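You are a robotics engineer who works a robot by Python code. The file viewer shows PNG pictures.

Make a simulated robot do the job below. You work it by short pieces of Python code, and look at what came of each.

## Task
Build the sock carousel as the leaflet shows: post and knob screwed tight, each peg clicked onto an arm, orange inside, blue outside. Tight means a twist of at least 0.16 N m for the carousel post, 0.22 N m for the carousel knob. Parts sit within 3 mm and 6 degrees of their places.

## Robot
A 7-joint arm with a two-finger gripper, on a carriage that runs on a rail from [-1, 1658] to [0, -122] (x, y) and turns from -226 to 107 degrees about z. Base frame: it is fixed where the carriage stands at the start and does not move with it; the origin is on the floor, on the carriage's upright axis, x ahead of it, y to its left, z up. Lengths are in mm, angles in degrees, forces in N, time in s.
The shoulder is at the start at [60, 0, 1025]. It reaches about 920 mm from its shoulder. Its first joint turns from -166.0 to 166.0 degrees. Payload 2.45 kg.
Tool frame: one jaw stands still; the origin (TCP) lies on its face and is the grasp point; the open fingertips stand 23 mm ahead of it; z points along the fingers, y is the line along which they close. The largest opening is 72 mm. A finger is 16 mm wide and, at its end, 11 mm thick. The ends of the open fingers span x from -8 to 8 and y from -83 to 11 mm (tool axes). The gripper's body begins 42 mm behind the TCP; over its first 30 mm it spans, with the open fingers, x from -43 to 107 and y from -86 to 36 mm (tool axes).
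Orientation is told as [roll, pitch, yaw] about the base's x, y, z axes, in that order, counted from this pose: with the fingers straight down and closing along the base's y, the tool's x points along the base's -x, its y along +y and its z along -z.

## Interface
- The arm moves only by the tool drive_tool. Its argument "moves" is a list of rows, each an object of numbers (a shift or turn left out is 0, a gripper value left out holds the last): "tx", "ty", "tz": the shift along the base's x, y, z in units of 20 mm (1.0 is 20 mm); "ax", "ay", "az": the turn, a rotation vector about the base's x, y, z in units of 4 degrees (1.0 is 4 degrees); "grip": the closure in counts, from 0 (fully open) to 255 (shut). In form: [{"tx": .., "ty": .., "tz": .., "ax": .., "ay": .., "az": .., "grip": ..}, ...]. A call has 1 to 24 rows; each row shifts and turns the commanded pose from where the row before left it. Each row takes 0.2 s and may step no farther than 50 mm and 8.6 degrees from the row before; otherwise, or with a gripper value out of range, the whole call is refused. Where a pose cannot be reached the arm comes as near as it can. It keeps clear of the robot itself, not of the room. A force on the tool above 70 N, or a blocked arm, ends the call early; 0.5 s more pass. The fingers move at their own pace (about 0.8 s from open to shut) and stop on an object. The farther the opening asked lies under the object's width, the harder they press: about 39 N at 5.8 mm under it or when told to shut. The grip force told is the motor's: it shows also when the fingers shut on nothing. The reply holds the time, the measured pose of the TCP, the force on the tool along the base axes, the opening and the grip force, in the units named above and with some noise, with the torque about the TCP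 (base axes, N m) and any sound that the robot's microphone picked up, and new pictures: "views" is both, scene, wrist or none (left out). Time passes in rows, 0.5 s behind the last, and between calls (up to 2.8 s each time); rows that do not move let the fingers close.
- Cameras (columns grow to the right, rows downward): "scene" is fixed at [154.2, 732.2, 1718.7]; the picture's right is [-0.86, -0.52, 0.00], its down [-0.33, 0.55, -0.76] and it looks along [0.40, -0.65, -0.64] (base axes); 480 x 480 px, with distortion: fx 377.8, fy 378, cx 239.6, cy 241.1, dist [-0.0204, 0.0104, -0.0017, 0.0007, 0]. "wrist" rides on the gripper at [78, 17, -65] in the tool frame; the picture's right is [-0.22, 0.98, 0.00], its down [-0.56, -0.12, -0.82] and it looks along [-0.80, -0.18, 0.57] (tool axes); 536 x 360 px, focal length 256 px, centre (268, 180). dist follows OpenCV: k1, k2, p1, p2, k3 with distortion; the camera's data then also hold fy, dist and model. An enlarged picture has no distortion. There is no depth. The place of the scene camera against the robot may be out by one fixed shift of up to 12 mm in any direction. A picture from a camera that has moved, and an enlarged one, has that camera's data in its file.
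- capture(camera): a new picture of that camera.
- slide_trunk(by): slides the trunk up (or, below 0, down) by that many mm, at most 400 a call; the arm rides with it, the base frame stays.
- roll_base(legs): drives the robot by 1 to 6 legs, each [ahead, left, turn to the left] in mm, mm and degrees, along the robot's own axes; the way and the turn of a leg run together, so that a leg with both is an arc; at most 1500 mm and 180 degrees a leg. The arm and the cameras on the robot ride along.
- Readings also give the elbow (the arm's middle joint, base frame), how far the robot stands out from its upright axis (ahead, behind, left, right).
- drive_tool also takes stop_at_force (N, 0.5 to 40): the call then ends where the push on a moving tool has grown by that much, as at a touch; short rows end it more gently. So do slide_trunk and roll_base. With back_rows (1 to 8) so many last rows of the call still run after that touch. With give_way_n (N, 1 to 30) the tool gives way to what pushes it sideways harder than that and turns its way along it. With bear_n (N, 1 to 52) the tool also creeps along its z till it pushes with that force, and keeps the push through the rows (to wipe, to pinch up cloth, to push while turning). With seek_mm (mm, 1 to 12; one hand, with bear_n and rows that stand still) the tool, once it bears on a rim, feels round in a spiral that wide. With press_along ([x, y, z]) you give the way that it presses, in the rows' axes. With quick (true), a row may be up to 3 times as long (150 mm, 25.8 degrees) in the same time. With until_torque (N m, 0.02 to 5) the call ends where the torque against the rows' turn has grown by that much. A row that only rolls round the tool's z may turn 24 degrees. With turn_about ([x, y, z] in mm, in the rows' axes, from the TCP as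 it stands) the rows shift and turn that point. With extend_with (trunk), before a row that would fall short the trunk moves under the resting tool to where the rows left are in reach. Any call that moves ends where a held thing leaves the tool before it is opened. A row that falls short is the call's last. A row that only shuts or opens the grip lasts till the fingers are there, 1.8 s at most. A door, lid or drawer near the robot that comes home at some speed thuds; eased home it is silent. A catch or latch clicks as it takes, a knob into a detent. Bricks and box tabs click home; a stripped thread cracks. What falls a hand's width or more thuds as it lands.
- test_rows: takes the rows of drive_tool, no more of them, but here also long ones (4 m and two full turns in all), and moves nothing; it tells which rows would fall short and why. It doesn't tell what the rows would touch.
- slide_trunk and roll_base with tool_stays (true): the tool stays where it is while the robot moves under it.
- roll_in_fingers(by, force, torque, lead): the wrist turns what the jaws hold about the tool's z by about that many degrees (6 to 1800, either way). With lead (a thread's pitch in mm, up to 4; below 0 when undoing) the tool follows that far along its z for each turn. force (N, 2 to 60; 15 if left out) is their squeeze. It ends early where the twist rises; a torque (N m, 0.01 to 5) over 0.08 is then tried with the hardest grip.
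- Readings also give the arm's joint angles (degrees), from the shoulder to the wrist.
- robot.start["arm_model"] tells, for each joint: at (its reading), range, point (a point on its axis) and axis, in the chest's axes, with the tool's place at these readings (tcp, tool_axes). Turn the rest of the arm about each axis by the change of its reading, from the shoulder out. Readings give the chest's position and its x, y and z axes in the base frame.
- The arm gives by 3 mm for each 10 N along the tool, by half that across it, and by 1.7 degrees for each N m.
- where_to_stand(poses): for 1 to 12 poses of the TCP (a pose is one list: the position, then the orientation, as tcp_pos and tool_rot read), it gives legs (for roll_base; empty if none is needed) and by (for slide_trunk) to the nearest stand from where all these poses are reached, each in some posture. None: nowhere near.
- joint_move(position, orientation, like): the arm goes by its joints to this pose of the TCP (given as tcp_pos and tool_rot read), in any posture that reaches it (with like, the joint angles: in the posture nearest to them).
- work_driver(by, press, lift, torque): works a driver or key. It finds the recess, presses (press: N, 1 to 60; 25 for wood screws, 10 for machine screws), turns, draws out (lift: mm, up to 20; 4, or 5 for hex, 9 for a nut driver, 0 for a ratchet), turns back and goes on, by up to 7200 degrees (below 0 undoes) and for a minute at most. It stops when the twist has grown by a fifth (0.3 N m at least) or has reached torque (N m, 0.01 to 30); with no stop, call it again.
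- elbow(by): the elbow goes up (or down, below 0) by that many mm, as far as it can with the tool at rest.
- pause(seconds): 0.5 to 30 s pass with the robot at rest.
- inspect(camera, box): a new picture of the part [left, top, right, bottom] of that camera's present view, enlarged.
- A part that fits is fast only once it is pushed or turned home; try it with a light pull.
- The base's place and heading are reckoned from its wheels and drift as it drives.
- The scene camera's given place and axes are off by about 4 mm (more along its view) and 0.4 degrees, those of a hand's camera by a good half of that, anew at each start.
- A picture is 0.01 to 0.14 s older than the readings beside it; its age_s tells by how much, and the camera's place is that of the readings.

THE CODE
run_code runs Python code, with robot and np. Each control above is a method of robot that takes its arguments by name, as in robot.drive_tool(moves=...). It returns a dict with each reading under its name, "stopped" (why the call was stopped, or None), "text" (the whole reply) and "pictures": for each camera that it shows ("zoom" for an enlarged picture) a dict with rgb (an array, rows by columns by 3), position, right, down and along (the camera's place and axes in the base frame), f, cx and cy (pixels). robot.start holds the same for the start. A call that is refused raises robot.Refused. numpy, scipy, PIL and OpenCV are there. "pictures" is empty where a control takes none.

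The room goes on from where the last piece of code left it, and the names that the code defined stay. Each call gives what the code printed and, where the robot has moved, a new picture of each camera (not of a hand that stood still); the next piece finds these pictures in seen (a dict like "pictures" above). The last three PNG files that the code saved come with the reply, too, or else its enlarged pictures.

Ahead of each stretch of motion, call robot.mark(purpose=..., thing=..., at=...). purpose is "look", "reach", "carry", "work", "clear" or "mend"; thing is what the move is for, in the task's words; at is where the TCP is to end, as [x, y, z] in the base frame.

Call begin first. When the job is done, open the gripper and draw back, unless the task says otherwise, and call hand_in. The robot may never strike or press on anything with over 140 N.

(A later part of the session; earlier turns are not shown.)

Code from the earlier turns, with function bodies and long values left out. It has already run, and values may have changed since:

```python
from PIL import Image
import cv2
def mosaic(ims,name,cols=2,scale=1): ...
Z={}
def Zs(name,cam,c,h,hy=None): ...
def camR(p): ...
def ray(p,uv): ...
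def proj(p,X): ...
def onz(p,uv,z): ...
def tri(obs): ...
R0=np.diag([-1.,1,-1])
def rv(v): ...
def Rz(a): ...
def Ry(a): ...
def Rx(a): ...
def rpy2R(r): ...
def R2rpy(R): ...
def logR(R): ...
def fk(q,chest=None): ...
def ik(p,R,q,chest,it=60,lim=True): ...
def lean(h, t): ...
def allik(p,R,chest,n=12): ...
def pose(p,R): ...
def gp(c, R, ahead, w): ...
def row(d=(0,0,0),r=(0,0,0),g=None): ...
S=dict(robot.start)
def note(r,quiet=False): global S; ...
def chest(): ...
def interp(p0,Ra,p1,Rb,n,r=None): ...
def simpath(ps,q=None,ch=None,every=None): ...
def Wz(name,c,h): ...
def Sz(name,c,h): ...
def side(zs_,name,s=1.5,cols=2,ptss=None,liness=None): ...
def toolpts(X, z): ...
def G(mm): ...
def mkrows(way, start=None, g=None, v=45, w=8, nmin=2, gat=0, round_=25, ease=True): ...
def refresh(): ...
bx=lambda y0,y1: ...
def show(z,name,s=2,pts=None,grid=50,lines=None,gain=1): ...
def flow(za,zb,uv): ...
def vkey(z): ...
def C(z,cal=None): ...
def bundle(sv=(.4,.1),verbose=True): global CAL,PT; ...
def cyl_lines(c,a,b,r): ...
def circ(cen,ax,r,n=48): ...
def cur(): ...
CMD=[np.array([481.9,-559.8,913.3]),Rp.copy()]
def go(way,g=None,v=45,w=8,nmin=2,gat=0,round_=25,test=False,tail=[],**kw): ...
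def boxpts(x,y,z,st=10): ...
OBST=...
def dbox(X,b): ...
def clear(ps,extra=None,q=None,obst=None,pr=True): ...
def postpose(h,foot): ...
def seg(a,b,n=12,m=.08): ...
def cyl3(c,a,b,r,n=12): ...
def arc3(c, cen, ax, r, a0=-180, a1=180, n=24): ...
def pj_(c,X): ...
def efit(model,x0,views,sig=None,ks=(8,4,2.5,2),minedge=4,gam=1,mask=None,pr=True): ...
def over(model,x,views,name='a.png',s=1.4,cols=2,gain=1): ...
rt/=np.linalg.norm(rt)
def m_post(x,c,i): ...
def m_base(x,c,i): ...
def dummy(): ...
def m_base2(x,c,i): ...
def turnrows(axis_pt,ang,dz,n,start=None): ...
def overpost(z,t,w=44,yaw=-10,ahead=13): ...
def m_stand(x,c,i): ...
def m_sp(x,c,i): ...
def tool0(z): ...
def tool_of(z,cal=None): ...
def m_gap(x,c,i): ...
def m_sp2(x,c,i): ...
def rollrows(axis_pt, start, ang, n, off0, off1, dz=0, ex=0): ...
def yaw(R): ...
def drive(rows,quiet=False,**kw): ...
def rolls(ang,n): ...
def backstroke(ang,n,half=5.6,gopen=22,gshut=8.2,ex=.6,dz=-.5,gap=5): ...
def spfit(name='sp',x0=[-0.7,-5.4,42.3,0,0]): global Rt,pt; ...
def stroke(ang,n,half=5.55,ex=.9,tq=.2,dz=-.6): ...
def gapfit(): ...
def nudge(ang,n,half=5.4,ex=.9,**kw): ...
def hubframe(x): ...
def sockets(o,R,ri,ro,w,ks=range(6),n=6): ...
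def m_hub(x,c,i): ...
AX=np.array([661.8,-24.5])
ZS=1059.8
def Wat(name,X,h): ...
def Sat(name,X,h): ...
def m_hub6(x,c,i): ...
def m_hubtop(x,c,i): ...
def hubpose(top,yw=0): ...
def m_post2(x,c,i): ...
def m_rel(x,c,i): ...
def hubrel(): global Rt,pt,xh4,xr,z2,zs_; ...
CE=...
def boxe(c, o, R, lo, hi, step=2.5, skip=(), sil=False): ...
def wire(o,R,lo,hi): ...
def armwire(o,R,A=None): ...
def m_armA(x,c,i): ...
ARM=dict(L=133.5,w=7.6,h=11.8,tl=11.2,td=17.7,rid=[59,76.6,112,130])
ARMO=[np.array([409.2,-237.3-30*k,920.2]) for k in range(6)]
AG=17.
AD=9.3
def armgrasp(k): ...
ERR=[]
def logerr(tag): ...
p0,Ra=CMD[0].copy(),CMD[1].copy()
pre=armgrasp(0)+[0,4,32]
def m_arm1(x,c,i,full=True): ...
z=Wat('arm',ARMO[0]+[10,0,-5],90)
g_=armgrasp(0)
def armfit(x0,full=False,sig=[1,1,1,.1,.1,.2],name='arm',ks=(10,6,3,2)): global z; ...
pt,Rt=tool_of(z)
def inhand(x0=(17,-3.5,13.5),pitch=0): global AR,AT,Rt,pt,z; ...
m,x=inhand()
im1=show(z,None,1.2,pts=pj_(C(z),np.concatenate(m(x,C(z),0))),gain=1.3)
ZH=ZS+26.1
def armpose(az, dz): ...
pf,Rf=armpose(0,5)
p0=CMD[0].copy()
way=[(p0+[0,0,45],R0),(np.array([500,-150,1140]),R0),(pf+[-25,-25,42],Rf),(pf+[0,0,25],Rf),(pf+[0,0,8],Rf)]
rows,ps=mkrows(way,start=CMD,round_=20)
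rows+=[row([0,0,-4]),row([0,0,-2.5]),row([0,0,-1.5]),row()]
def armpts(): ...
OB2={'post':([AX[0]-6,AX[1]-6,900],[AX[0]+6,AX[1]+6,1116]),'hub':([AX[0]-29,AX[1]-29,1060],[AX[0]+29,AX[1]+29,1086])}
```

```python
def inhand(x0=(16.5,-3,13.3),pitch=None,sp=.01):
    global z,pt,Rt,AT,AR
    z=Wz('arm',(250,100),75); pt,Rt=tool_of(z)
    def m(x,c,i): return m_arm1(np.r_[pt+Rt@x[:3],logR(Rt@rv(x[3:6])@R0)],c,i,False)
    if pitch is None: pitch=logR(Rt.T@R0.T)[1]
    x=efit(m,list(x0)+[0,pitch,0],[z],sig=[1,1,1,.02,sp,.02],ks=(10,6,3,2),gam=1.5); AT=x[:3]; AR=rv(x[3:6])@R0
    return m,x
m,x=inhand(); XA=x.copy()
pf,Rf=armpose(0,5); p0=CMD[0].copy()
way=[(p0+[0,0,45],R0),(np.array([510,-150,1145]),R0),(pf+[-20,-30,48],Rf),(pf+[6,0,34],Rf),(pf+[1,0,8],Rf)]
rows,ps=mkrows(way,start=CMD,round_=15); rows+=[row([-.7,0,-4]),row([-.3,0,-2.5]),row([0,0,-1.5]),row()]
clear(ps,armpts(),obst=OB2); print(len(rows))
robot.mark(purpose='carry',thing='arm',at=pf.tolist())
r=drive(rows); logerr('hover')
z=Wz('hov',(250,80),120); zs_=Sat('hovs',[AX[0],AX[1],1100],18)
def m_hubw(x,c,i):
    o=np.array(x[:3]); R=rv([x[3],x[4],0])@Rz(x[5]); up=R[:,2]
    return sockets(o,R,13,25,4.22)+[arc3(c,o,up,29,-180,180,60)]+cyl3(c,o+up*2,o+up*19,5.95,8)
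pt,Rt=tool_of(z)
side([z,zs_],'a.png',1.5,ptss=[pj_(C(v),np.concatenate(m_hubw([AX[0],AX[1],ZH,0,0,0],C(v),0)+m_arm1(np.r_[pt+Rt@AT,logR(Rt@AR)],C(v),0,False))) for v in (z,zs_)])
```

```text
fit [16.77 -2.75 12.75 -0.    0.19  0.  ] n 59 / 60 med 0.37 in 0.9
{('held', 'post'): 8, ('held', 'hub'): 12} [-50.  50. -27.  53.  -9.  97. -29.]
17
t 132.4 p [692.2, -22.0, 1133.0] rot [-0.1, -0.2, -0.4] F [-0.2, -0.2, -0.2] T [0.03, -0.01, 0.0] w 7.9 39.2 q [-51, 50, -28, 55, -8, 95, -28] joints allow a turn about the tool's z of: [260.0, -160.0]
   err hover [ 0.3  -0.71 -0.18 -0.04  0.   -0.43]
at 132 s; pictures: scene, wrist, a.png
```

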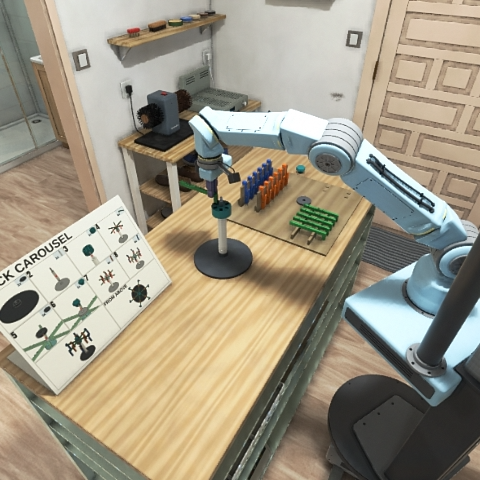

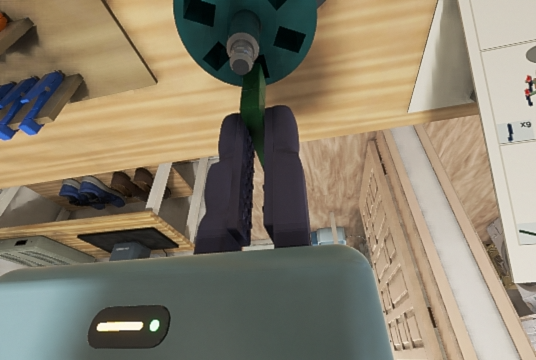

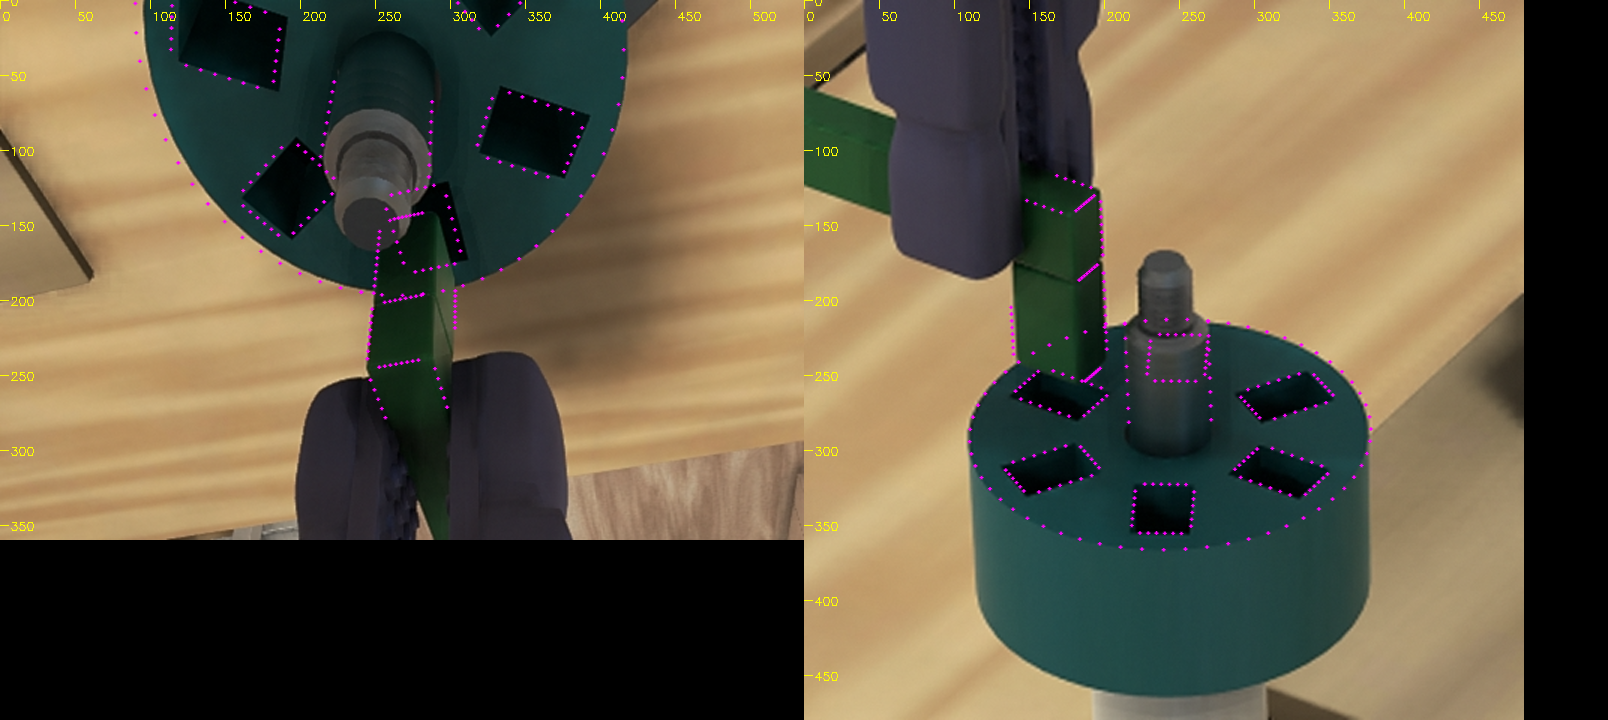

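```python
def rsil(c,o,R,lo,hi,rho,skip=(),n=8,m=.12,cc0=None):
    lo=np.array(lo,float)+rho;hi=np.array(hi,float)-rho; cc=R.T@(c['position']-o); c0=cc if cc0 is None else cc0; L=[]; mid=(lo+hi)/2
    for k,(a,b) in enumerate(CE):
        if k in skip: continue
        vis=[(c0[j]>hi[j]) if a[j] else (c0[j]<lo[j]) for j in range(3) if a[j]==b[j]]
        if sum(vis)!=1: continue
        A=lo+(hi-lo)*a;B=lo+(hi-lo)*b; nn=np.cross(B-A,cc-A); nn/=np.linalg.norm(nn)
        if nn@(np.array(a)+b-1.)<0: nn=-nn
        L.append(seg(o+R@(A+rho*nn),o+R@(B+rho*nn),n,m))
    return L
def hidden(cam,X,boxes,eps=1.0):
    H=np.zeros(len(X),bool)
    for o,R,lo,hi in boxes:
        a=R.T@(cam-o); D=(X-o)@R-a; D=np.where(np.abs(D)<1e-9,1e-9,D); t1=(np.array(lo)-a)/D; t2=(np.array(hi)-a)/D
        tn=np.minimum(t1,t2).max(1); tf=np.maximum(t1,t2).min(1); H|=(tn<tf)&(tn>0)&(tn<1-eps/np.linalg.norm(D,axis=1))
    return H
def fingerboxes(p,R,w,m=.8):
    return [(p,R,[-8-m,-m*.5,0],[8+m,12+m,23+m]),(p,R,[-9-m,-m*.5,-42],[9+m,17+m,0]),(p,R,[-8-m,-w-12-m,0],[8+m,-w+m*.5,23+m]),(p,R,[-9-m,-w-17-m,-42],[9+m,-w+m*.5,0]),
            (p,R,[-25,-88,-76],[25,38,-41]),(p,R,[-50,-26,-100],[-24,26,-41]),(p,R,[-50,-50,-260],[50,50,-75]),(p,R,[66,-2,-95],[109,40,-44])]
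def armboxes(o,R,m=0.):
    A=ARM; w=A['w']/2+m; return [(o,R,[-m,-w,-A['h']-m],[A['L']+m,w,m]),(o,R,[-m,-w,-A['h']-A['td']-m],[A['tl']+m,w,-A['h']])]
def seated(az): return np.array([AX[0],AX[1],ZH+ARM['h']])+Rz(az)@[19-ARM['tl']/2,0,0],Rz(az)
PLACED=[]; HY=0.   # socket numbers filled, hub yaw
I3=np.eye(3)
def hoverfit(free=False,name='a.png',pr=True):
    global z,zs_,pt,Rt,HY
    z=Wz('hov',(250,80),120); zs_=Sat('hovs',[AX[0],AX[1],1100],18); pt,Rt=tool_of(z)
    oa0=pt+Rt@AT; Ra=Rt@AR; oh0=np.array([AX[0],AX[1],ZH]); up=np.array([0,0,1.])
    spb=[(oh0,I3,[-6.3,-6.3,0],[6.3,6.3,22]),(oh0,I3,[-4.5,-4.5,0],[4.5,4.5,31])]
    others=sum([armboxes(*seated(HY+60*k),m=.8) for k in PLACED],[]); fb=fingerboxes(pt,Rt,8)
    NP={}
    def m(x,c,i):
        sh=(rt*x[7]+up*x[8])*i; oh=oh0+x[:3]+sh; Rh=Rz(x[3]); oa=oa0+x[4:7]+sh; w,tl,td,rho=x[9:13]; h=ARM['h']
        L=sockets(oh,Rh,13,25,4.22,ks=[k for k in range(6) if k not in PLACED])+[arc3(c,oh,up,29,-180,180,72)]
        if i: L+=cyl3(c,oh-up*2,oh-up*24,29,8)+[arc3(c,oh-up*26.1,up,29,-80,80,16)]
        NP[i]=sum(len(l) for l in L); c0=Ra.T@(c['position']-oa0)
        L+=rsil(c,oa,Ra,[0,-w/2,-h-td],[tl,w/2,-h],rho,skip=(2,3,6,7),n=12,cc0=c0)+rsil(c,oa,Ra,[0,-w/2,-h],[45,w/2,0],rho,skip=(4,5,7,9,11),n=12,cc0=c0)
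        return L
    def mask(c,i,U,X):
        H=hidden(c['position'],X,fb[:None if i else 5]+spb+others)
        H[:NP[i]]|=hidden(c['position'],X[:NP[i]],armboxes(oa0,Ra,1.2),eps=0)
        H[NP[i]:]|=hidden(c['position'],X[NP[i]:],armboxes(oa0,Ra,-1.0))
        MK[i]=~H; return ~H
    MK={}
    x0=[0,0,0,HY,0,0,0,0,0,ARM['w'],ARM['tl'],ARM['td'],ARM.get('rho',.7)]
    x=efit(m,x0,[z,zs_],sig=[1,1,.5,3,.5,.5,.5,1,1]+([.5,.5,.5,.3] if free else [.001]*4),ks=(9,5,3,2),gam=1.8,mask=mask,minedge=3,pr=pr)
    HY=x[3]; az=np.degrees(np.arctan2(Ra[1,0],Ra[0,0])); k=int(round((az-HY)/60)); azs=HY+60*k
    tb=oa0+x[4:7]+Ra@[x[10]/2,0,-ARM['h']-x[11]]; sk=oh0+x[:3]+Rz(azs)@[19,0,0]
    e=tb-sk; print('socket',k%6,'hub yaw',round(HY,2),'tenon-socket',e,'radial/tang',(Rz(-azs)@e)[:2],'yaw err',round(az-azs,2),'tilt',logR(Ra@Rz(-az))[:2])
    mosaic([show(v,None,1.2,pts=pj_(C(v),np.concatenate(m(x,C(v),i))[MK[i]]),gain=1.5,grid=0) for i,v in enumerate((z,zs_))],name)
    return e,az-azs,tb,k%6,x
e,ey,tb,k,x=hoverfit(True)
```

```text
fit [ 0.47  0.51 -1.05  0.29  0.6  -0.24 -1.11  0.4   1.08  8.06 10.83 17.91  0.71] n 408 / 632 med 0.2 in 0.98
socket 0 hub yaw 0.29 tenon-socket [ 0.22 -1.49  4.55] radial/tang [ 0.21 -1.49] yaw err -0.72 tilt [-0.04  0.  ]
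at 132 s; pictures: a.png
```

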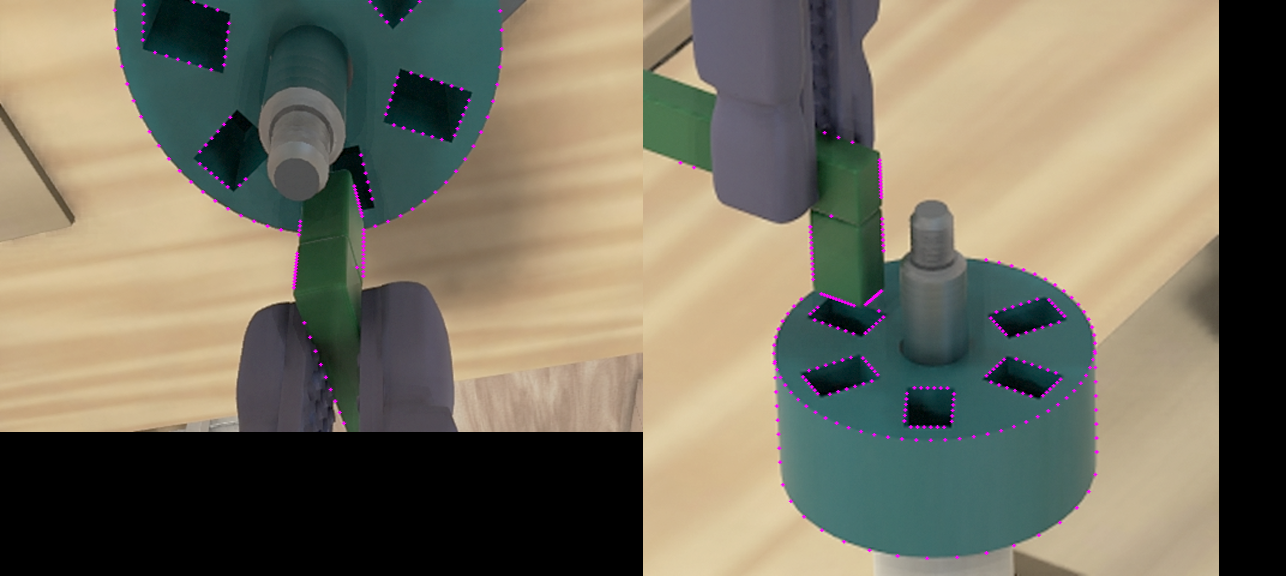

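```python
ARM.update(w=8.0,tl=10.9,td=17.9,rho=.7,h=11.9)
def correct(e,ey,tb,dz,n=3):
    dR=Rz(-ey); off=tb-cur()[0]; c=CMD[0]+off
    p1=c+dR@(CMD[0]-c)+[-e[0],-e[1],dz]
    return drive([row((p1-CMD[0])/n,[0,0,-ey/n])]*n+[row()],quiet=True)
r=correct(e,ey,tb,2.0-e[2]); logerr('corr')
e,ey,tb,k,x=hoverfit()
```

```text
err corr [ 0.4  -0.67  0.85 -0.04  0.07 -0.08]
fit [ 0.95  1.28 -0.63  0.32  0.48 -0.2  -1.    1.22  0.95  8.   10.9  17.9   0.7 ] n 405 / 632 med 0.21 in 0.97
socket 0 hub yaw 0.32 tenon-socket [-0.49 -0.79  2.65] radial/tang [-0.5  -0.78] yaw err 0.32 tilt [-0.04  0.07]
at 133 s; pictures: scene, wrist, a.png
```

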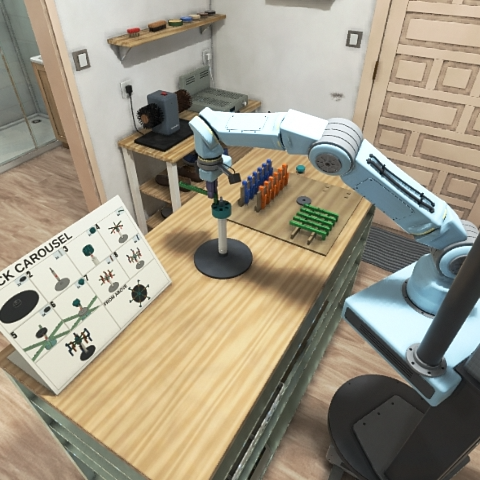

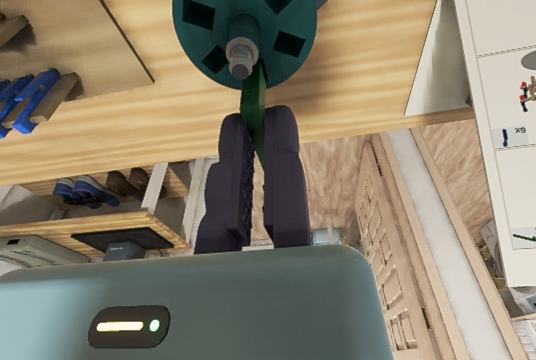

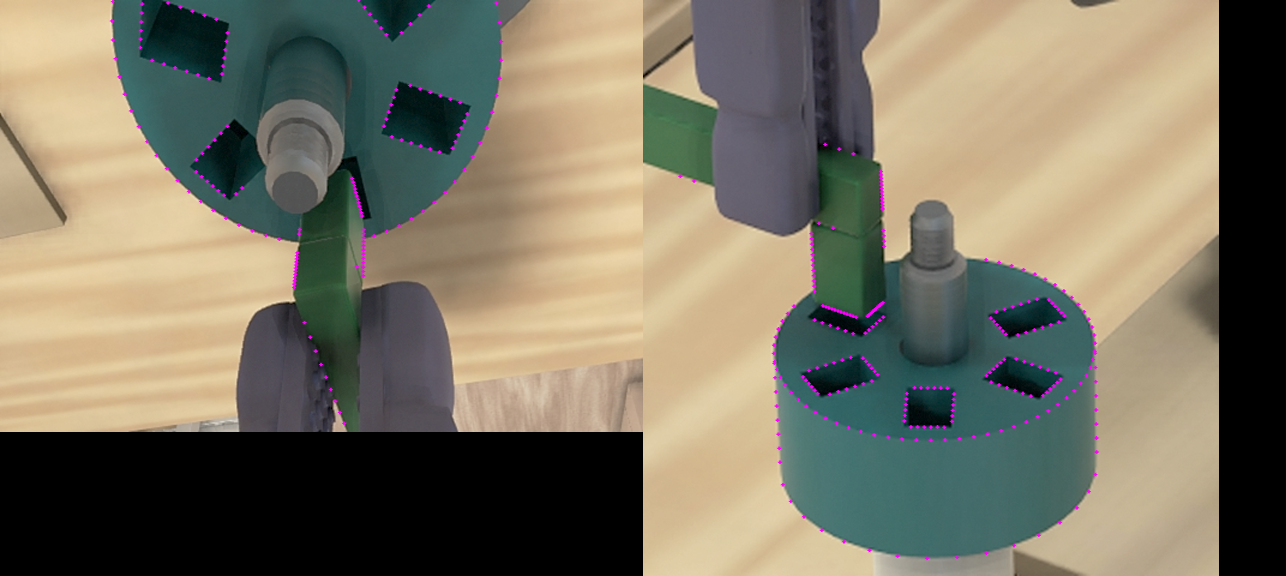

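```python
def depth():
    p,R=cur(); return ZH+ARM['h']-(p+R@AT)[2]   # 0 when seated, negative above
d0=depth(); print(d0)
rows=[row([-e[0],-e[1],-.6]),row([0,0,-1]),row([0,0,-1.2]),row([0,0,-1.5]),row([0,0,-2]),row([0,0,-3]),row([0,0,-4]),row([0,0,-4]),row([0,0,-2]),row([0,0,-1.5]),row([0,0,-1]),row([0,0,-1]),row([0,0,-1])]
r=drive(rows,stop_at_force=5); print(depth(),depth()-d0-e[2]-17.9)
```

```text
-20.926113584241193
t 136.6 p [692.1, -18.9, 1112.1] rot [-0.1, -0.1, 0.7] F [-0.2, -0.1, -0.1] T [0.01, -0.01, 0.02] w 7.9 38.9 q [-51, 50, -27, 57, -6, 91, -28] joints allow a turn about the tool's z of: [260.0, -160.0] | stopped in row 13: the force on the tool changed by as much as was asked; the commanded pose now lies on the row's line, as far along as the tool got
-1.4726143259008495 -1.0944582949420223
at 137 s; pictures: scene, wrist
```

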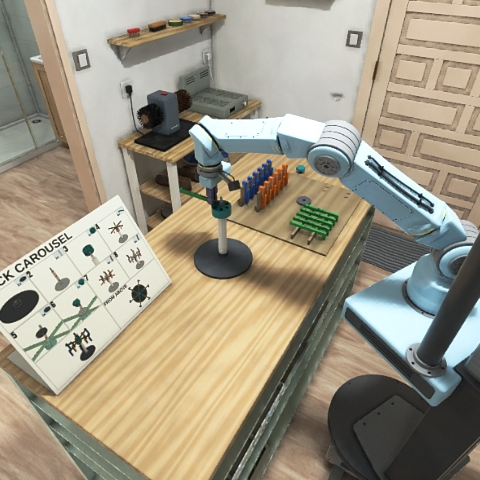

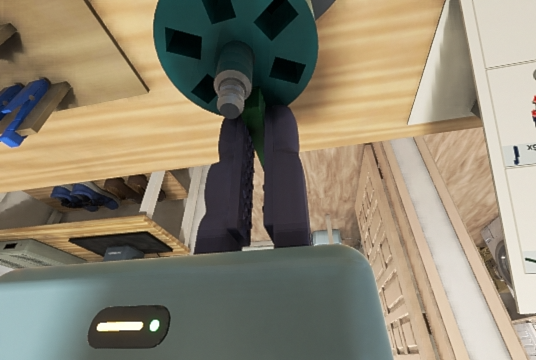

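```python
robot.mark(purpose='work',thing='arm',at=(CMD[0]+[0,0,-1]).tolist())
r=drive([row([0,0,-2]),row([0,0,-2]),row(),row()]); print(depth())
a=Sat('seat',[AX[0]+10,AX[1],1092],10); b=Wz('seatw',(250,90),60); side([a,b],'a.png',1.3)
```

```text
t 137.4 p [692.0, -19.1, 1111.9] rot [-0.1, -0.3, 0.6] F [1.5, 0.5, 8.4] T [-0.01, 0.01, 0.0] w 7.9 38.9 q [-51, 50, -27, 57, -6, 91, -27] mean force: [0.8, 0.29, 7.69] | joints allow a turn about the tool's z of: [260.0, -170.0]
-1.0104004863317186
at 137 s; pictures: scene, wrist, a.png
```

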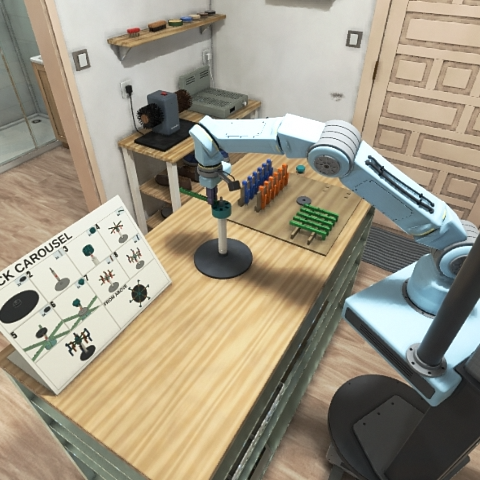

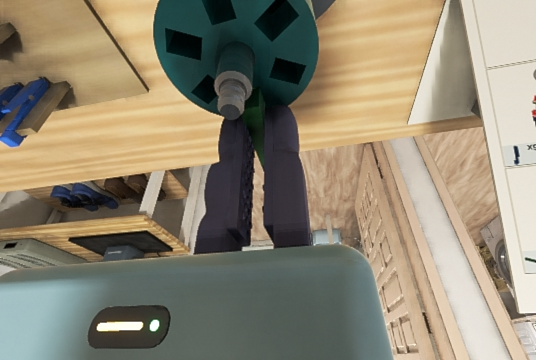

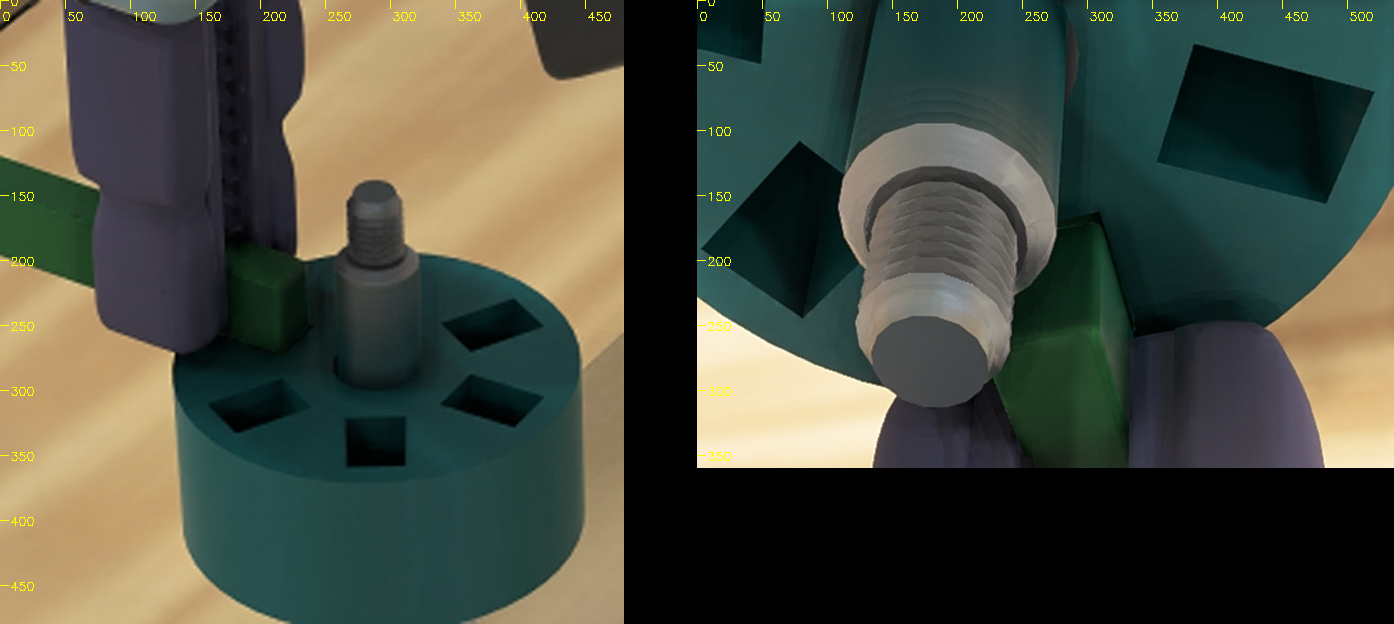

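```python
def m_armS(o,R,c,c0,top=True):
    A=ARM; w=A['w']/2;h=A['h'];td=A['td'];rho=A['rho']; P_=lambda *v:o+R@np.array(v)
    L=rsil(c,o,R,[0,-w,-h-td],[A['tl'],w,-h],rho,skip=(2,3,6,7),n=14,cc0=c0)+rsil(c,o,R,[0,-w,-h],[40,w,0],rho,skip=(4,5,7,9,11),n=14,cc0=c0)
    if top: L+=[seg(P_(.25,-w,-.25),P_(.25,w,-.25),10,.2)]
    return L
def armtool(z,x0,w,pitch=None,sig=[1,1,1]):
    pt,Rt=tool_of(z); Ra=Rz(yaw(Rt)) if pitch is None else Rt@rv([0,pitch,0])@R0
    c0=Ra.T@(C(z)['position']-pt-Rt@np.array(x0,float)); fb=fingerboxes(pt,Rt,w,1.3)[:5]; MK={}
    m=lambda x,c,i:m_armS(pt+Rt@x,Ra,c,c0)
    def mask(c,i,U,X): MK[0]=~(hidden(c['position'],X,fb,eps=0)|hidden(c['position'],X,armboxes(pt+Rt@np.array(x0,float),Ra,-1.6),eps=5)); return MK[0]
    x=efit(m,x0,[z],sig=sig,ks=(14,8,4,2),gam=1.5,mask=mask,minedge=3)
    return x,Rt.T@Ra,show(z,None,1.,pts=pj_(C(z),np.concatenate(m(x,C(z),0))[MK[0]]),gain=1.3,grid=0)
x,_,im=armtool(Z['arm'],[16.5,-3,13.3],8); Image.fromarray(cv2.resize(im,None,fx=1.5,fy=1.5)).save('a.png'); S['w']=robot.capture(camera='wrist')['pictures']['wrist']
```

```text
fit [17.07 -2.7  12.43] n 85 / 108 med 0.33 in 0.92
at 137 s; pictures: a.png
```

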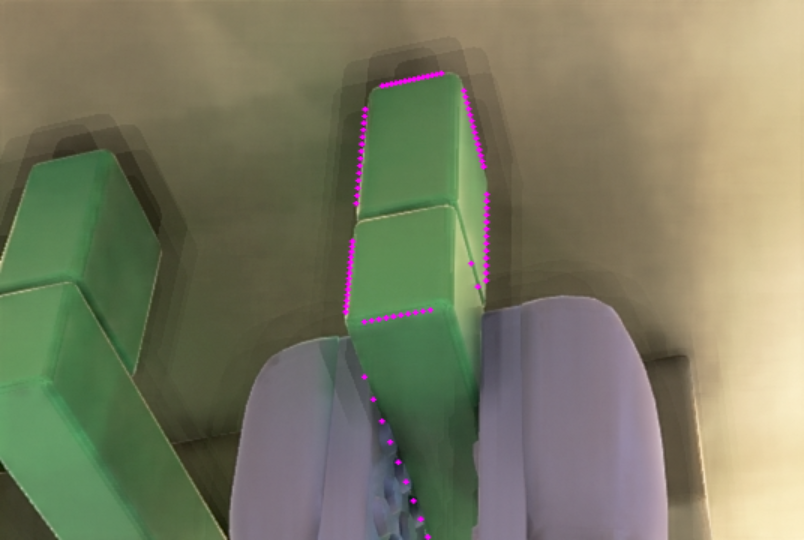

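```python
ACOR=np.array([-.84,-.27,1.37])
def arm_reach(k):
    p0,Ra=CMD[0].copy(),CMD[1].copy(); az=yaw(Ra); az=az if az<150 else az-360
    robot.mark(purpose='clear',thing='arm',at=(p0+[0,0,45]).tolist())
    r=drive([row([0,0,2.5]),row(g=G(16)),row(Ra[:,1]*3.5+[0,0,1.5]),row([0,0,12]),row([0,0,24])],quiet=True)
    g_=armgrasp(k); p0=CMD[0].copy()
    way=[(p0+[-20,-20,12],Rz(az*.88)@R0),(np.array([530,-160,1140]),Rz(az*.45)@R0),(g_+[0,4,90],Rz(az*.08)@R0),(g_+[0,4,28],R0)]
    big=abs(az)>100
    rows,ps=mkrows(way,start=CMD,round_=20,w=13 if big else 8)
    rows+=[row([0,0,-11]),row([0,-.3,-8]),row([0,-.4,-5.5]),row([0,-.3,-2.5]),row()]
    robot.mark(purpose='reach',thing='arm',at=g_.tolist())
    r=drive(rows,**(dict(quick=True) if big else {})); logerr('down')
    z=Wz('arm',(250,100),75); pt,Rt=tool_of(z)
    x,_,im=armtool(z,Rt.T@(ARMO[k]-pt)-ACOR,16); Image.fromarray(im).save('a.png'); return x+ACOR
xg=arm_reach(1); PLACED=[0]; print(xg)
```

```text
t 142.7 p [425.6, -261.8, 934.3] rot [-0.2, -0.1, 0.1] F [0.7, -0.2, -0.4] T [0.01, 0.02, 0.03] w 15.8 0.1 q [-24, 36, -16, 129, 26, 21, -52] joints allow a turn about the tool's z of: [330.0, -200.0]
   err down [-0.88 -0.96 -0.88 -0.12 -0.06  0.1 ]
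fit [16.12 -4.47 12.31] n 86 / 108 med 0.22 in 0.92
[15.28 -4.74 13.68]
at 143 s; pictures: scene, wrist, a.png
```

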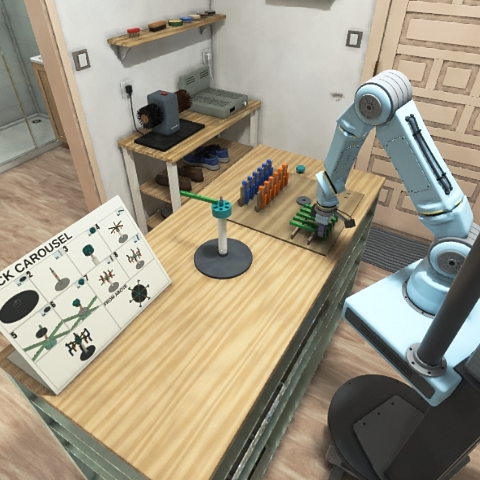

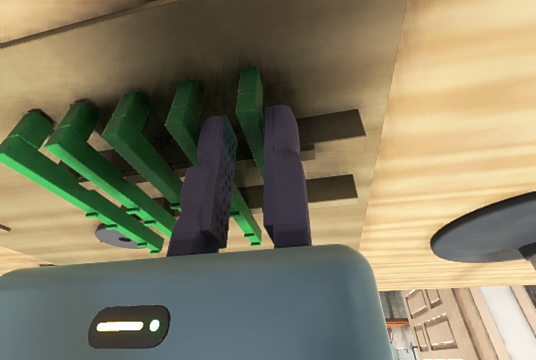

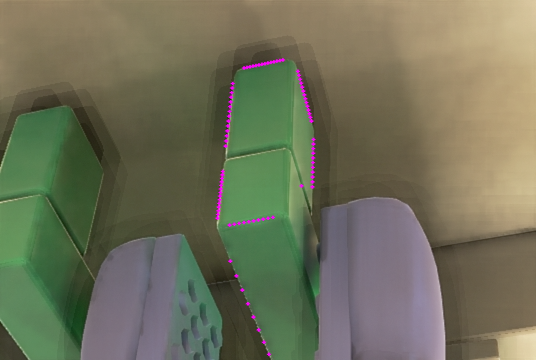

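```python
def hubyaw():
    global HY
    zz=Sat('hy',[AX[0],AX[1],1090],12); oh=np.array([AX[0],AX[1],ZH]); up=np.array([0,0,1.])
    bx_=[(oh,I3,[-6.3,-6.3,0],[6.3,6.3,31])]+sum([armboxes(*seated(HY+60*k),m=1.5) for k in PLACED],[])
    m=lambda x,c,i:sockets(oh+rt*x[1]+up*x[2],Rz(x[0]),13,25,4.22,ks=[k for k in range(6) if k not in PLACED])+[arc3(c,oh+rt*x[1]+up*x[2],up,29,-180,180,48)]
    x=efit(m,[HY,0,0],[zz],sig=[10,1,1],ks=(14,8,4,2),gam=1.5,mask=lambda c,i,U,X:~hidden(c['position'],X,bx_)); HY=x[0]
def arm_grip(xg):
    global AT,AR
    d=R0@(xg-[16.5,-3.0,13.7]); d[0]*=.7
    robot.mark(purpose='reach',thing='arm',at=(CMD[0]+d).tolist())
    r=drive([row(d,g=G(12)),row(g=255),row()])
    z=Wz('arm',(250,100),75); x,AR,im=armtool(z,np.array([16.5,-3,13.7])-ACOR,8); AT=x+ACOR
    Rt=cur()[1]; AR=rv([0,logR(Rt.T@R0.T)[1],0])@R0; print('in hand',AT)
def arm_carry(az):
    pf,Rf=armpose(az,5); p0=CMD[0].copy(); u=Rz(az)@[1,0,0]
    way=[(p0+[0,0,48],R0),(np.array([500,-170,1150]),Rz(az*.5)@R0),(pf+[-22,-25,48],Rz(az*.93)@R0),(pf+u*6+[0,0,34],Rf),(pf+u+[0,0,8],Rf)]
    big=abs(az)>100
    rows,ps=mkrows(way,start=CMD,round_=15,w=13 if big else 8); rows+=[row(-.7*u+[0,0,-4]),row(-.3*u+[0,0,-2.5]),row([0,0,-1.5]),row()]
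    X=np.concatenate([armpts()@R.T+p for p,R in ps[2:]]); dm=1e9
    for o,R,lo,hi in sum([armboxes(*seated(HY+60*k)) for k in PLACED],[]): dm=min(dm,dbox((X-o)@R,(lo,hi)))
    print('rows',len(rows),'clear of arms',round(dm),'post',round(dbox(X,OB2['post'])),'pegs',round(dbox(X,OBST['orange'])))
    assert dm>3 and dbox(X,OB2['post'])>3
    robot.mark(purpose='carry',thing='arm',at=pf.tolist())
    r=drive(rows,**(dict(quick=True) if big else {})); logerr('hover')
hubyaw(); arm_grip(xg); arm_carry(HY-60); e,ey,tb,k,x=hoverfit()
```

```text
fit [ 1.51 -0.5   0.87] n 122 / 168 med 0.85 in 0.58
t 143.6 p [426.7, -263.5, 933.0] rot [-0.2, -0.1, 0.1] F [-0.5, 0.4, 0.0] T [0.01, -0.01, -0.02] w 7.8 38.6 q [-24, 36, -17, 129, 25, 22, -52] mean force: [-0.38, 0.06, -0.14] | joints allow a turn about the tool's z of: [330.0, -200.0]
fit [16.92 -2.76 11.45] n 85 / 108 med 0.41 in 0.88
in hand [16.08 -3.03 12.82]
rows 17 clear of arms 7 post 7 pegs 108
t 147.2 p [680.4, -49.4, 1132.6] rot [-0.2, -0.2, -58.2] F [0.2, -0.3, 0.1] T [0.04, 0.02, -0.03] w 7.8 39.4 q [-56, 50, -43, 61, 3, 95, 20] joints allow a turn about the tool's z of: [210.0, -220.0]
   err hover [ 0.06 -1.32 -0.64 -0.27  0.06  0.21]
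fit [ 1.34 -0.2   1.17  1.48  0.1  -0.17 -0.53  0.49 -0.81  8.   10.9  17.9   0.7 ] n 313 / 584 med 0.47 in 0.69
socket 5 hub yaw 1.48 tenon-socket [-1.25 -1.52  2.63] radial/tang [ 0.64 -1.86] yaw err 0.23 tilt [-0.27  0.06]
at 147 s; pictures: scene, wrist, a.png
```

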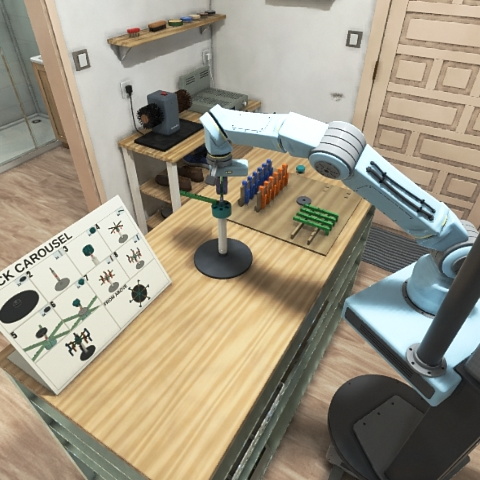

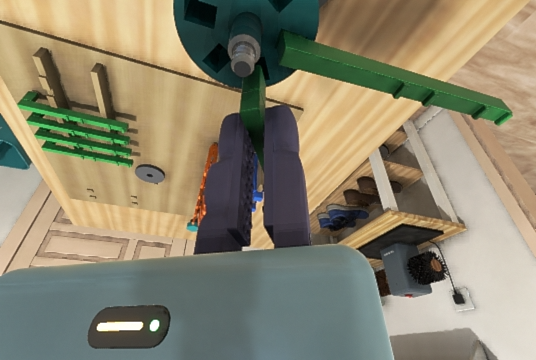

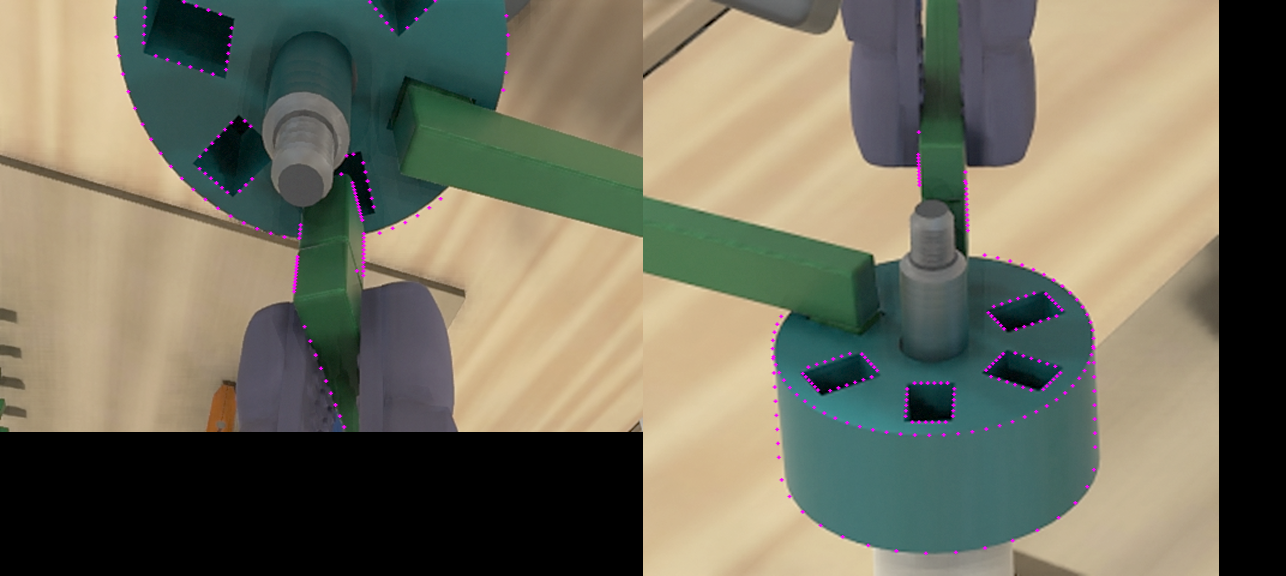

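```python
HT=np.zeros(2)
def hoverfit(name='a.png',pr=True):
    global z,zs_,pt,Rt,HY,HT
    z=Wz('hov',(250,80),120); zs_=Sat('hovs',[AX[0],AX[1],1100],18); pt,Rt=tool_of(z)
    oa0=pt+Rt@AT; Ra=Rt@AR; oh0=np.array([AX[0],AX[1],ZH]); up=np.array([0,0,1.])
    spb=[(oh0,I3,[-6.3,-6.3,0],[6.3,6.3,22]),(oh0,I3,[-4.5,-4.5,0],[4.5,4.5,31])]
    others=sum([armboxes(*seated(HY+60*k),m=2) for k in PLACED],[]); fb=fingerboxes(pt,Rt,8)
    NP={}; w,tl,td,rho,h=[ARM[n] for n in ('w','tl','td','rho','h')]
    def m(x,c,i):
        sh=(rt*x[7]+up*x[8])*i; oh=oh0+x[:3]+sh; Rh=rv([x[9],x[10],0])@Rz(x[3]); oa=oa0+x[4:7]+sh; u=Rh[:,2]
        L=sockets(oh,Rh,13,25,4.22,ks=[k for k in range(6) if k not in PLACED])+[arc3(c,oh,u,29,-180,180,72)]
        if i: L+=cyl3(c,oh-u*2,oh-u*24,29,12)+[arc3(c,oh-u*26.1,u,29,-80,80,20)]
        NP[i]=sum(len(l) for l in L); c0=Ra.T@(c['position']-oa0)
        L+=rsil(c,oa,Ra,[0,-w/2,-h-td],[tl,w/2,-h],rho,skip=(2,3,6,7),n=12,cc0=c0)+rsil(c,oa,Ra,[0,-w/2,-h],[45,w/2,0],rho,skip=(4,5,7,9,11),n=12,cc0=c0)
        return L
    def mask(c,i,U,X):
        H=hidden(c['position'],X,fb[:None if i else 5]+spb+others)
        H[:NP[i]]|=hidden(c['position'],X[:NP[i]],armboxes(oa0,Ra,1.5),eps=0)
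        H[NP[i]:]|=hidden(c['position'],X[NP[i]:],armboxes(oa0,Ra,-1.0))
        MK[i]=~H; return ~H
    MK={}
    x=efit(m,[0,0,0,HY,0,0,0,0,0,HT[0],HT[1]],[z,zs_],sig=[1,1,1,3,.12,.3,.12,1,1,3,3],ks=(12,8,5,3,2),gam=1.8,mask=mask,minedge=3,pr=pr)
    HY=x[3]; HT=x[9:11]; az=np.degrees(np.arctan2(Ra[1,0],Ra[0,0])); k=int(round((az-HY)/60)); azs=HY+60*k
    tb=oa0+x[4:7]+Ra@[tl/2,0,-h-td]; sk=oh0+x[:3]+rv([x[9],x[10],0])@Rz(azs)@[19,0,0]
    e=tb-sk; print('socket',k%6,'hub yaw',round(HY,2),'hub tilt',HT,'tenon-socket',e,'radial/tang',(Rz(-azs)@e)[:2],'yaw err',round(az-azs,2),'tilt',logR(Ra@Rz(-az))[:2])
    mosaic([show(v,None,1.,pts=pj_(C(v),np.concatenate(m(x,C(v),i))[MK[i]]),gain=1.5,grid=0) for i,v in enumerate((z,zs_))],name)
    return e,az-azs,tb,k%6,x
e,ey,tb,k,x=hoverfit()
```

```text
fit [ 1.47 -0.35  0.67  0.99  0.04  0.06 -0.02  0.61 -0.78  0.15  2.09] n 346 / 596 med 0.2 in 0.95
socket 5 hub yaw 0.99 hub tilt [0.15 2.09] tenon-socket [-1.28 -1.04  4.04] radial/tang [ 0.23 -1.64] yaw err 0.73 tilt [-0.27  0.06]
at 147 s; pictures: a.png
```

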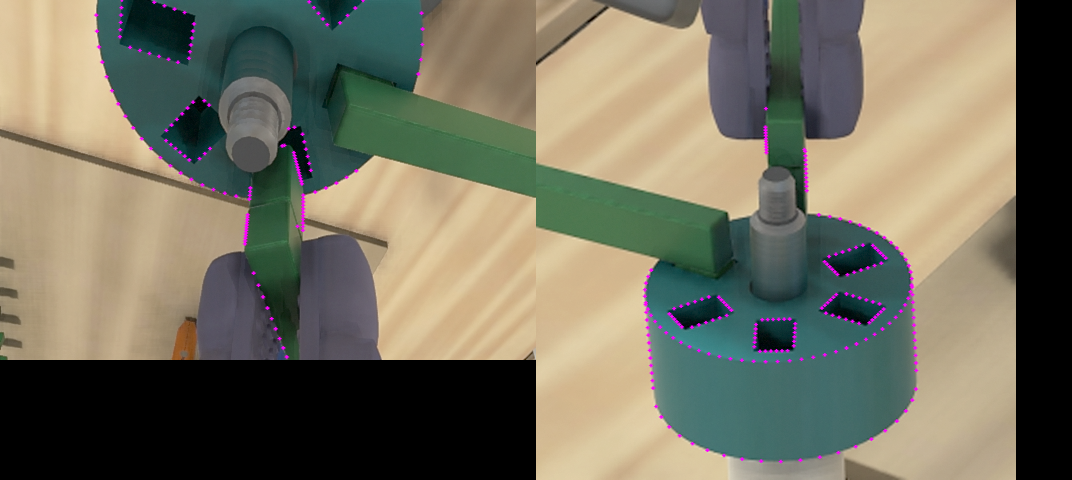

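```python
r=correct(e,ey,tb,1.8-e[2]); logerr('corr')
e,ey,tb,k,x=hoverfit()
```

```text
err corr [-0.26 -2.28 -1.79 -0.19  0.07 -0.15]
fit [ 0.66  0.01  0.55  0.9   0.05  0.06 -0.01  0.14 -0.15  0.15  2.08] n 329 / 596 med 0.21 in 0.94
socket 5 hub yaw 0.9 hub tilt [0.15 2.08] tenon-socket [ 0.56 -1.2   0.79] radial/tang [ 1.31 -0.14] yaw err -0.27 tilt [-0.19  0.07]
at 148 s; pictures: scene, wrist, a.png
```

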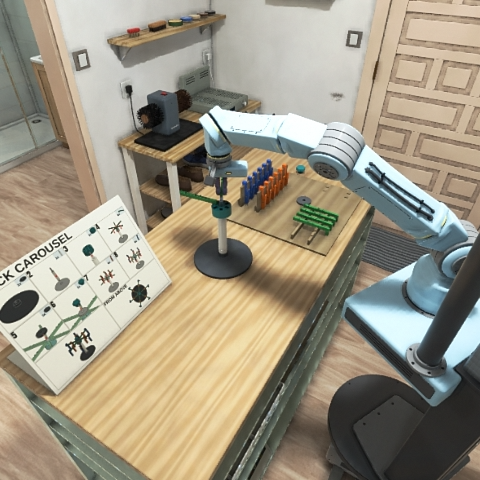

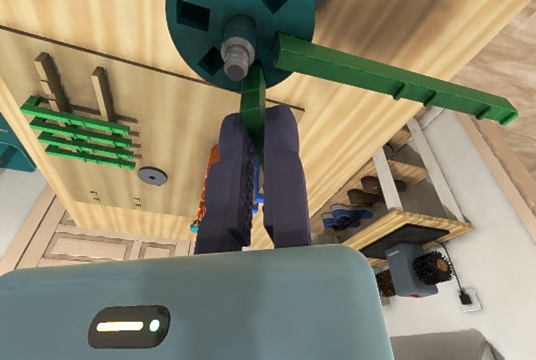

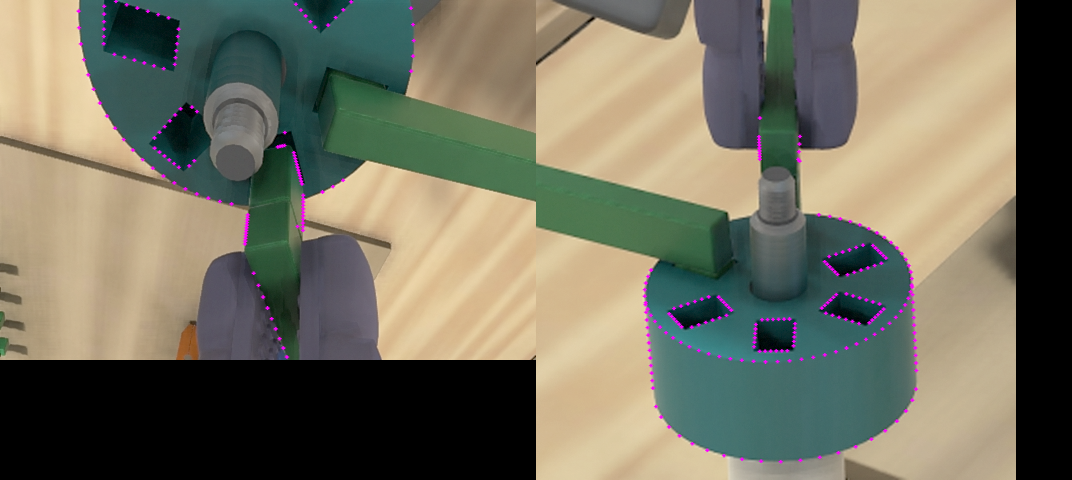

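```python
def insert(e,force=5):
    d0=depth()
    rows=[row([-e[0]*.6,-e[1]*.6,0]),row([-e[0]*.4,-e[1]*.4,-.2]),row([0,0,-.8]),row([0,0,-1.2]),row([0,0,-1.5]),row([0,0,-2]),row([0,0,-3]),row([0,0,-4]),row([0,0,-3.5]),row([0,0,-2]),row([0,0,-1.5]),row([0,0,-1]),row([0,0,-1]),row([0,0,-1-max(0,e[2]-1)])]
    r=drive(rows,stop_at_force=force); left=e[2]+17.9-(depth()-d0); print('left to go',round(left,2),'depth',round(depth(),2)); return left
left=insert(e)
a=Sat('seat',[AX[0],AX[1],1092],12); b=Wz('seatw',(250,90),80); side([a,b],'a.png',1.)
```

```text
t 151.6 p [679.3, -46.5, 1111.0] rot [-0.3, -0.4, -59.4] F [2.2, -1.8, 1.0] T [-0.02, -0.03, -0.01] w 7.8 38.8 q [-57, 51, -43, 64, 5, 91, 22] joints allow a turn about the tool's z of: [210.0, -230.0] | stopped in row 14: the force on the tool changed by as much as was asked; the commanded pose now lies on the row's line, as far along as the tool got
left to go -0.12 depth -0.02
at 152 s; pictures: scene, wrist, a.png
```

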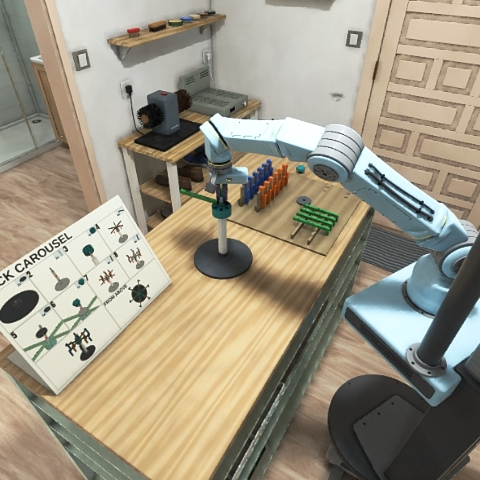

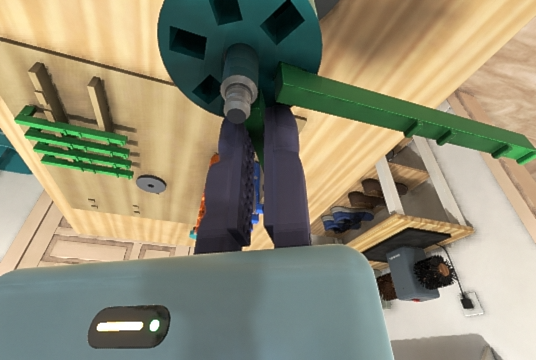

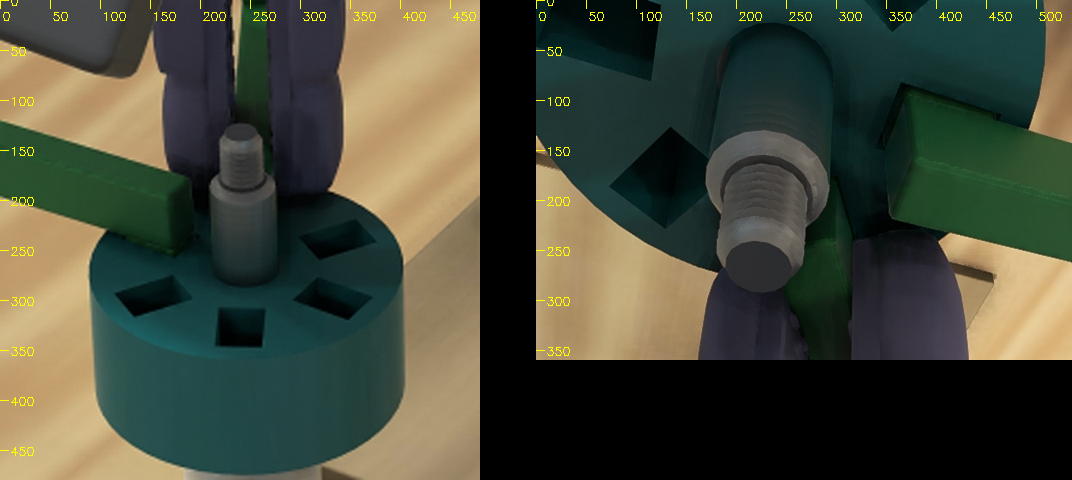

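```python
robot.mark(purpose='work',thing='arm',at=(CMD[0]+[0,0,-1]).tolist())
r=drive([row([0.2,-.2,-2.5]),row([0,0,-2.5]),row([0,0,-2]),row(),row()]); print(depth())
```

```text
t 152.6 p [680.7, -48.1, 1109.7] rot [-0.2, -0.4, -59.4] F [2.5, -3.8, 13.2] T [-0.04, 0.05, -0.03] w 7.8 38.9 q [-56, 51, -43, 64, 6, 91, 22] mean force: [1.73, -3.33, 14.01] | joints allow a turn about the tool's z of: [210.0, -230.0]
1.7188488215831512
at 153 s; pictures: scene, wrist
```

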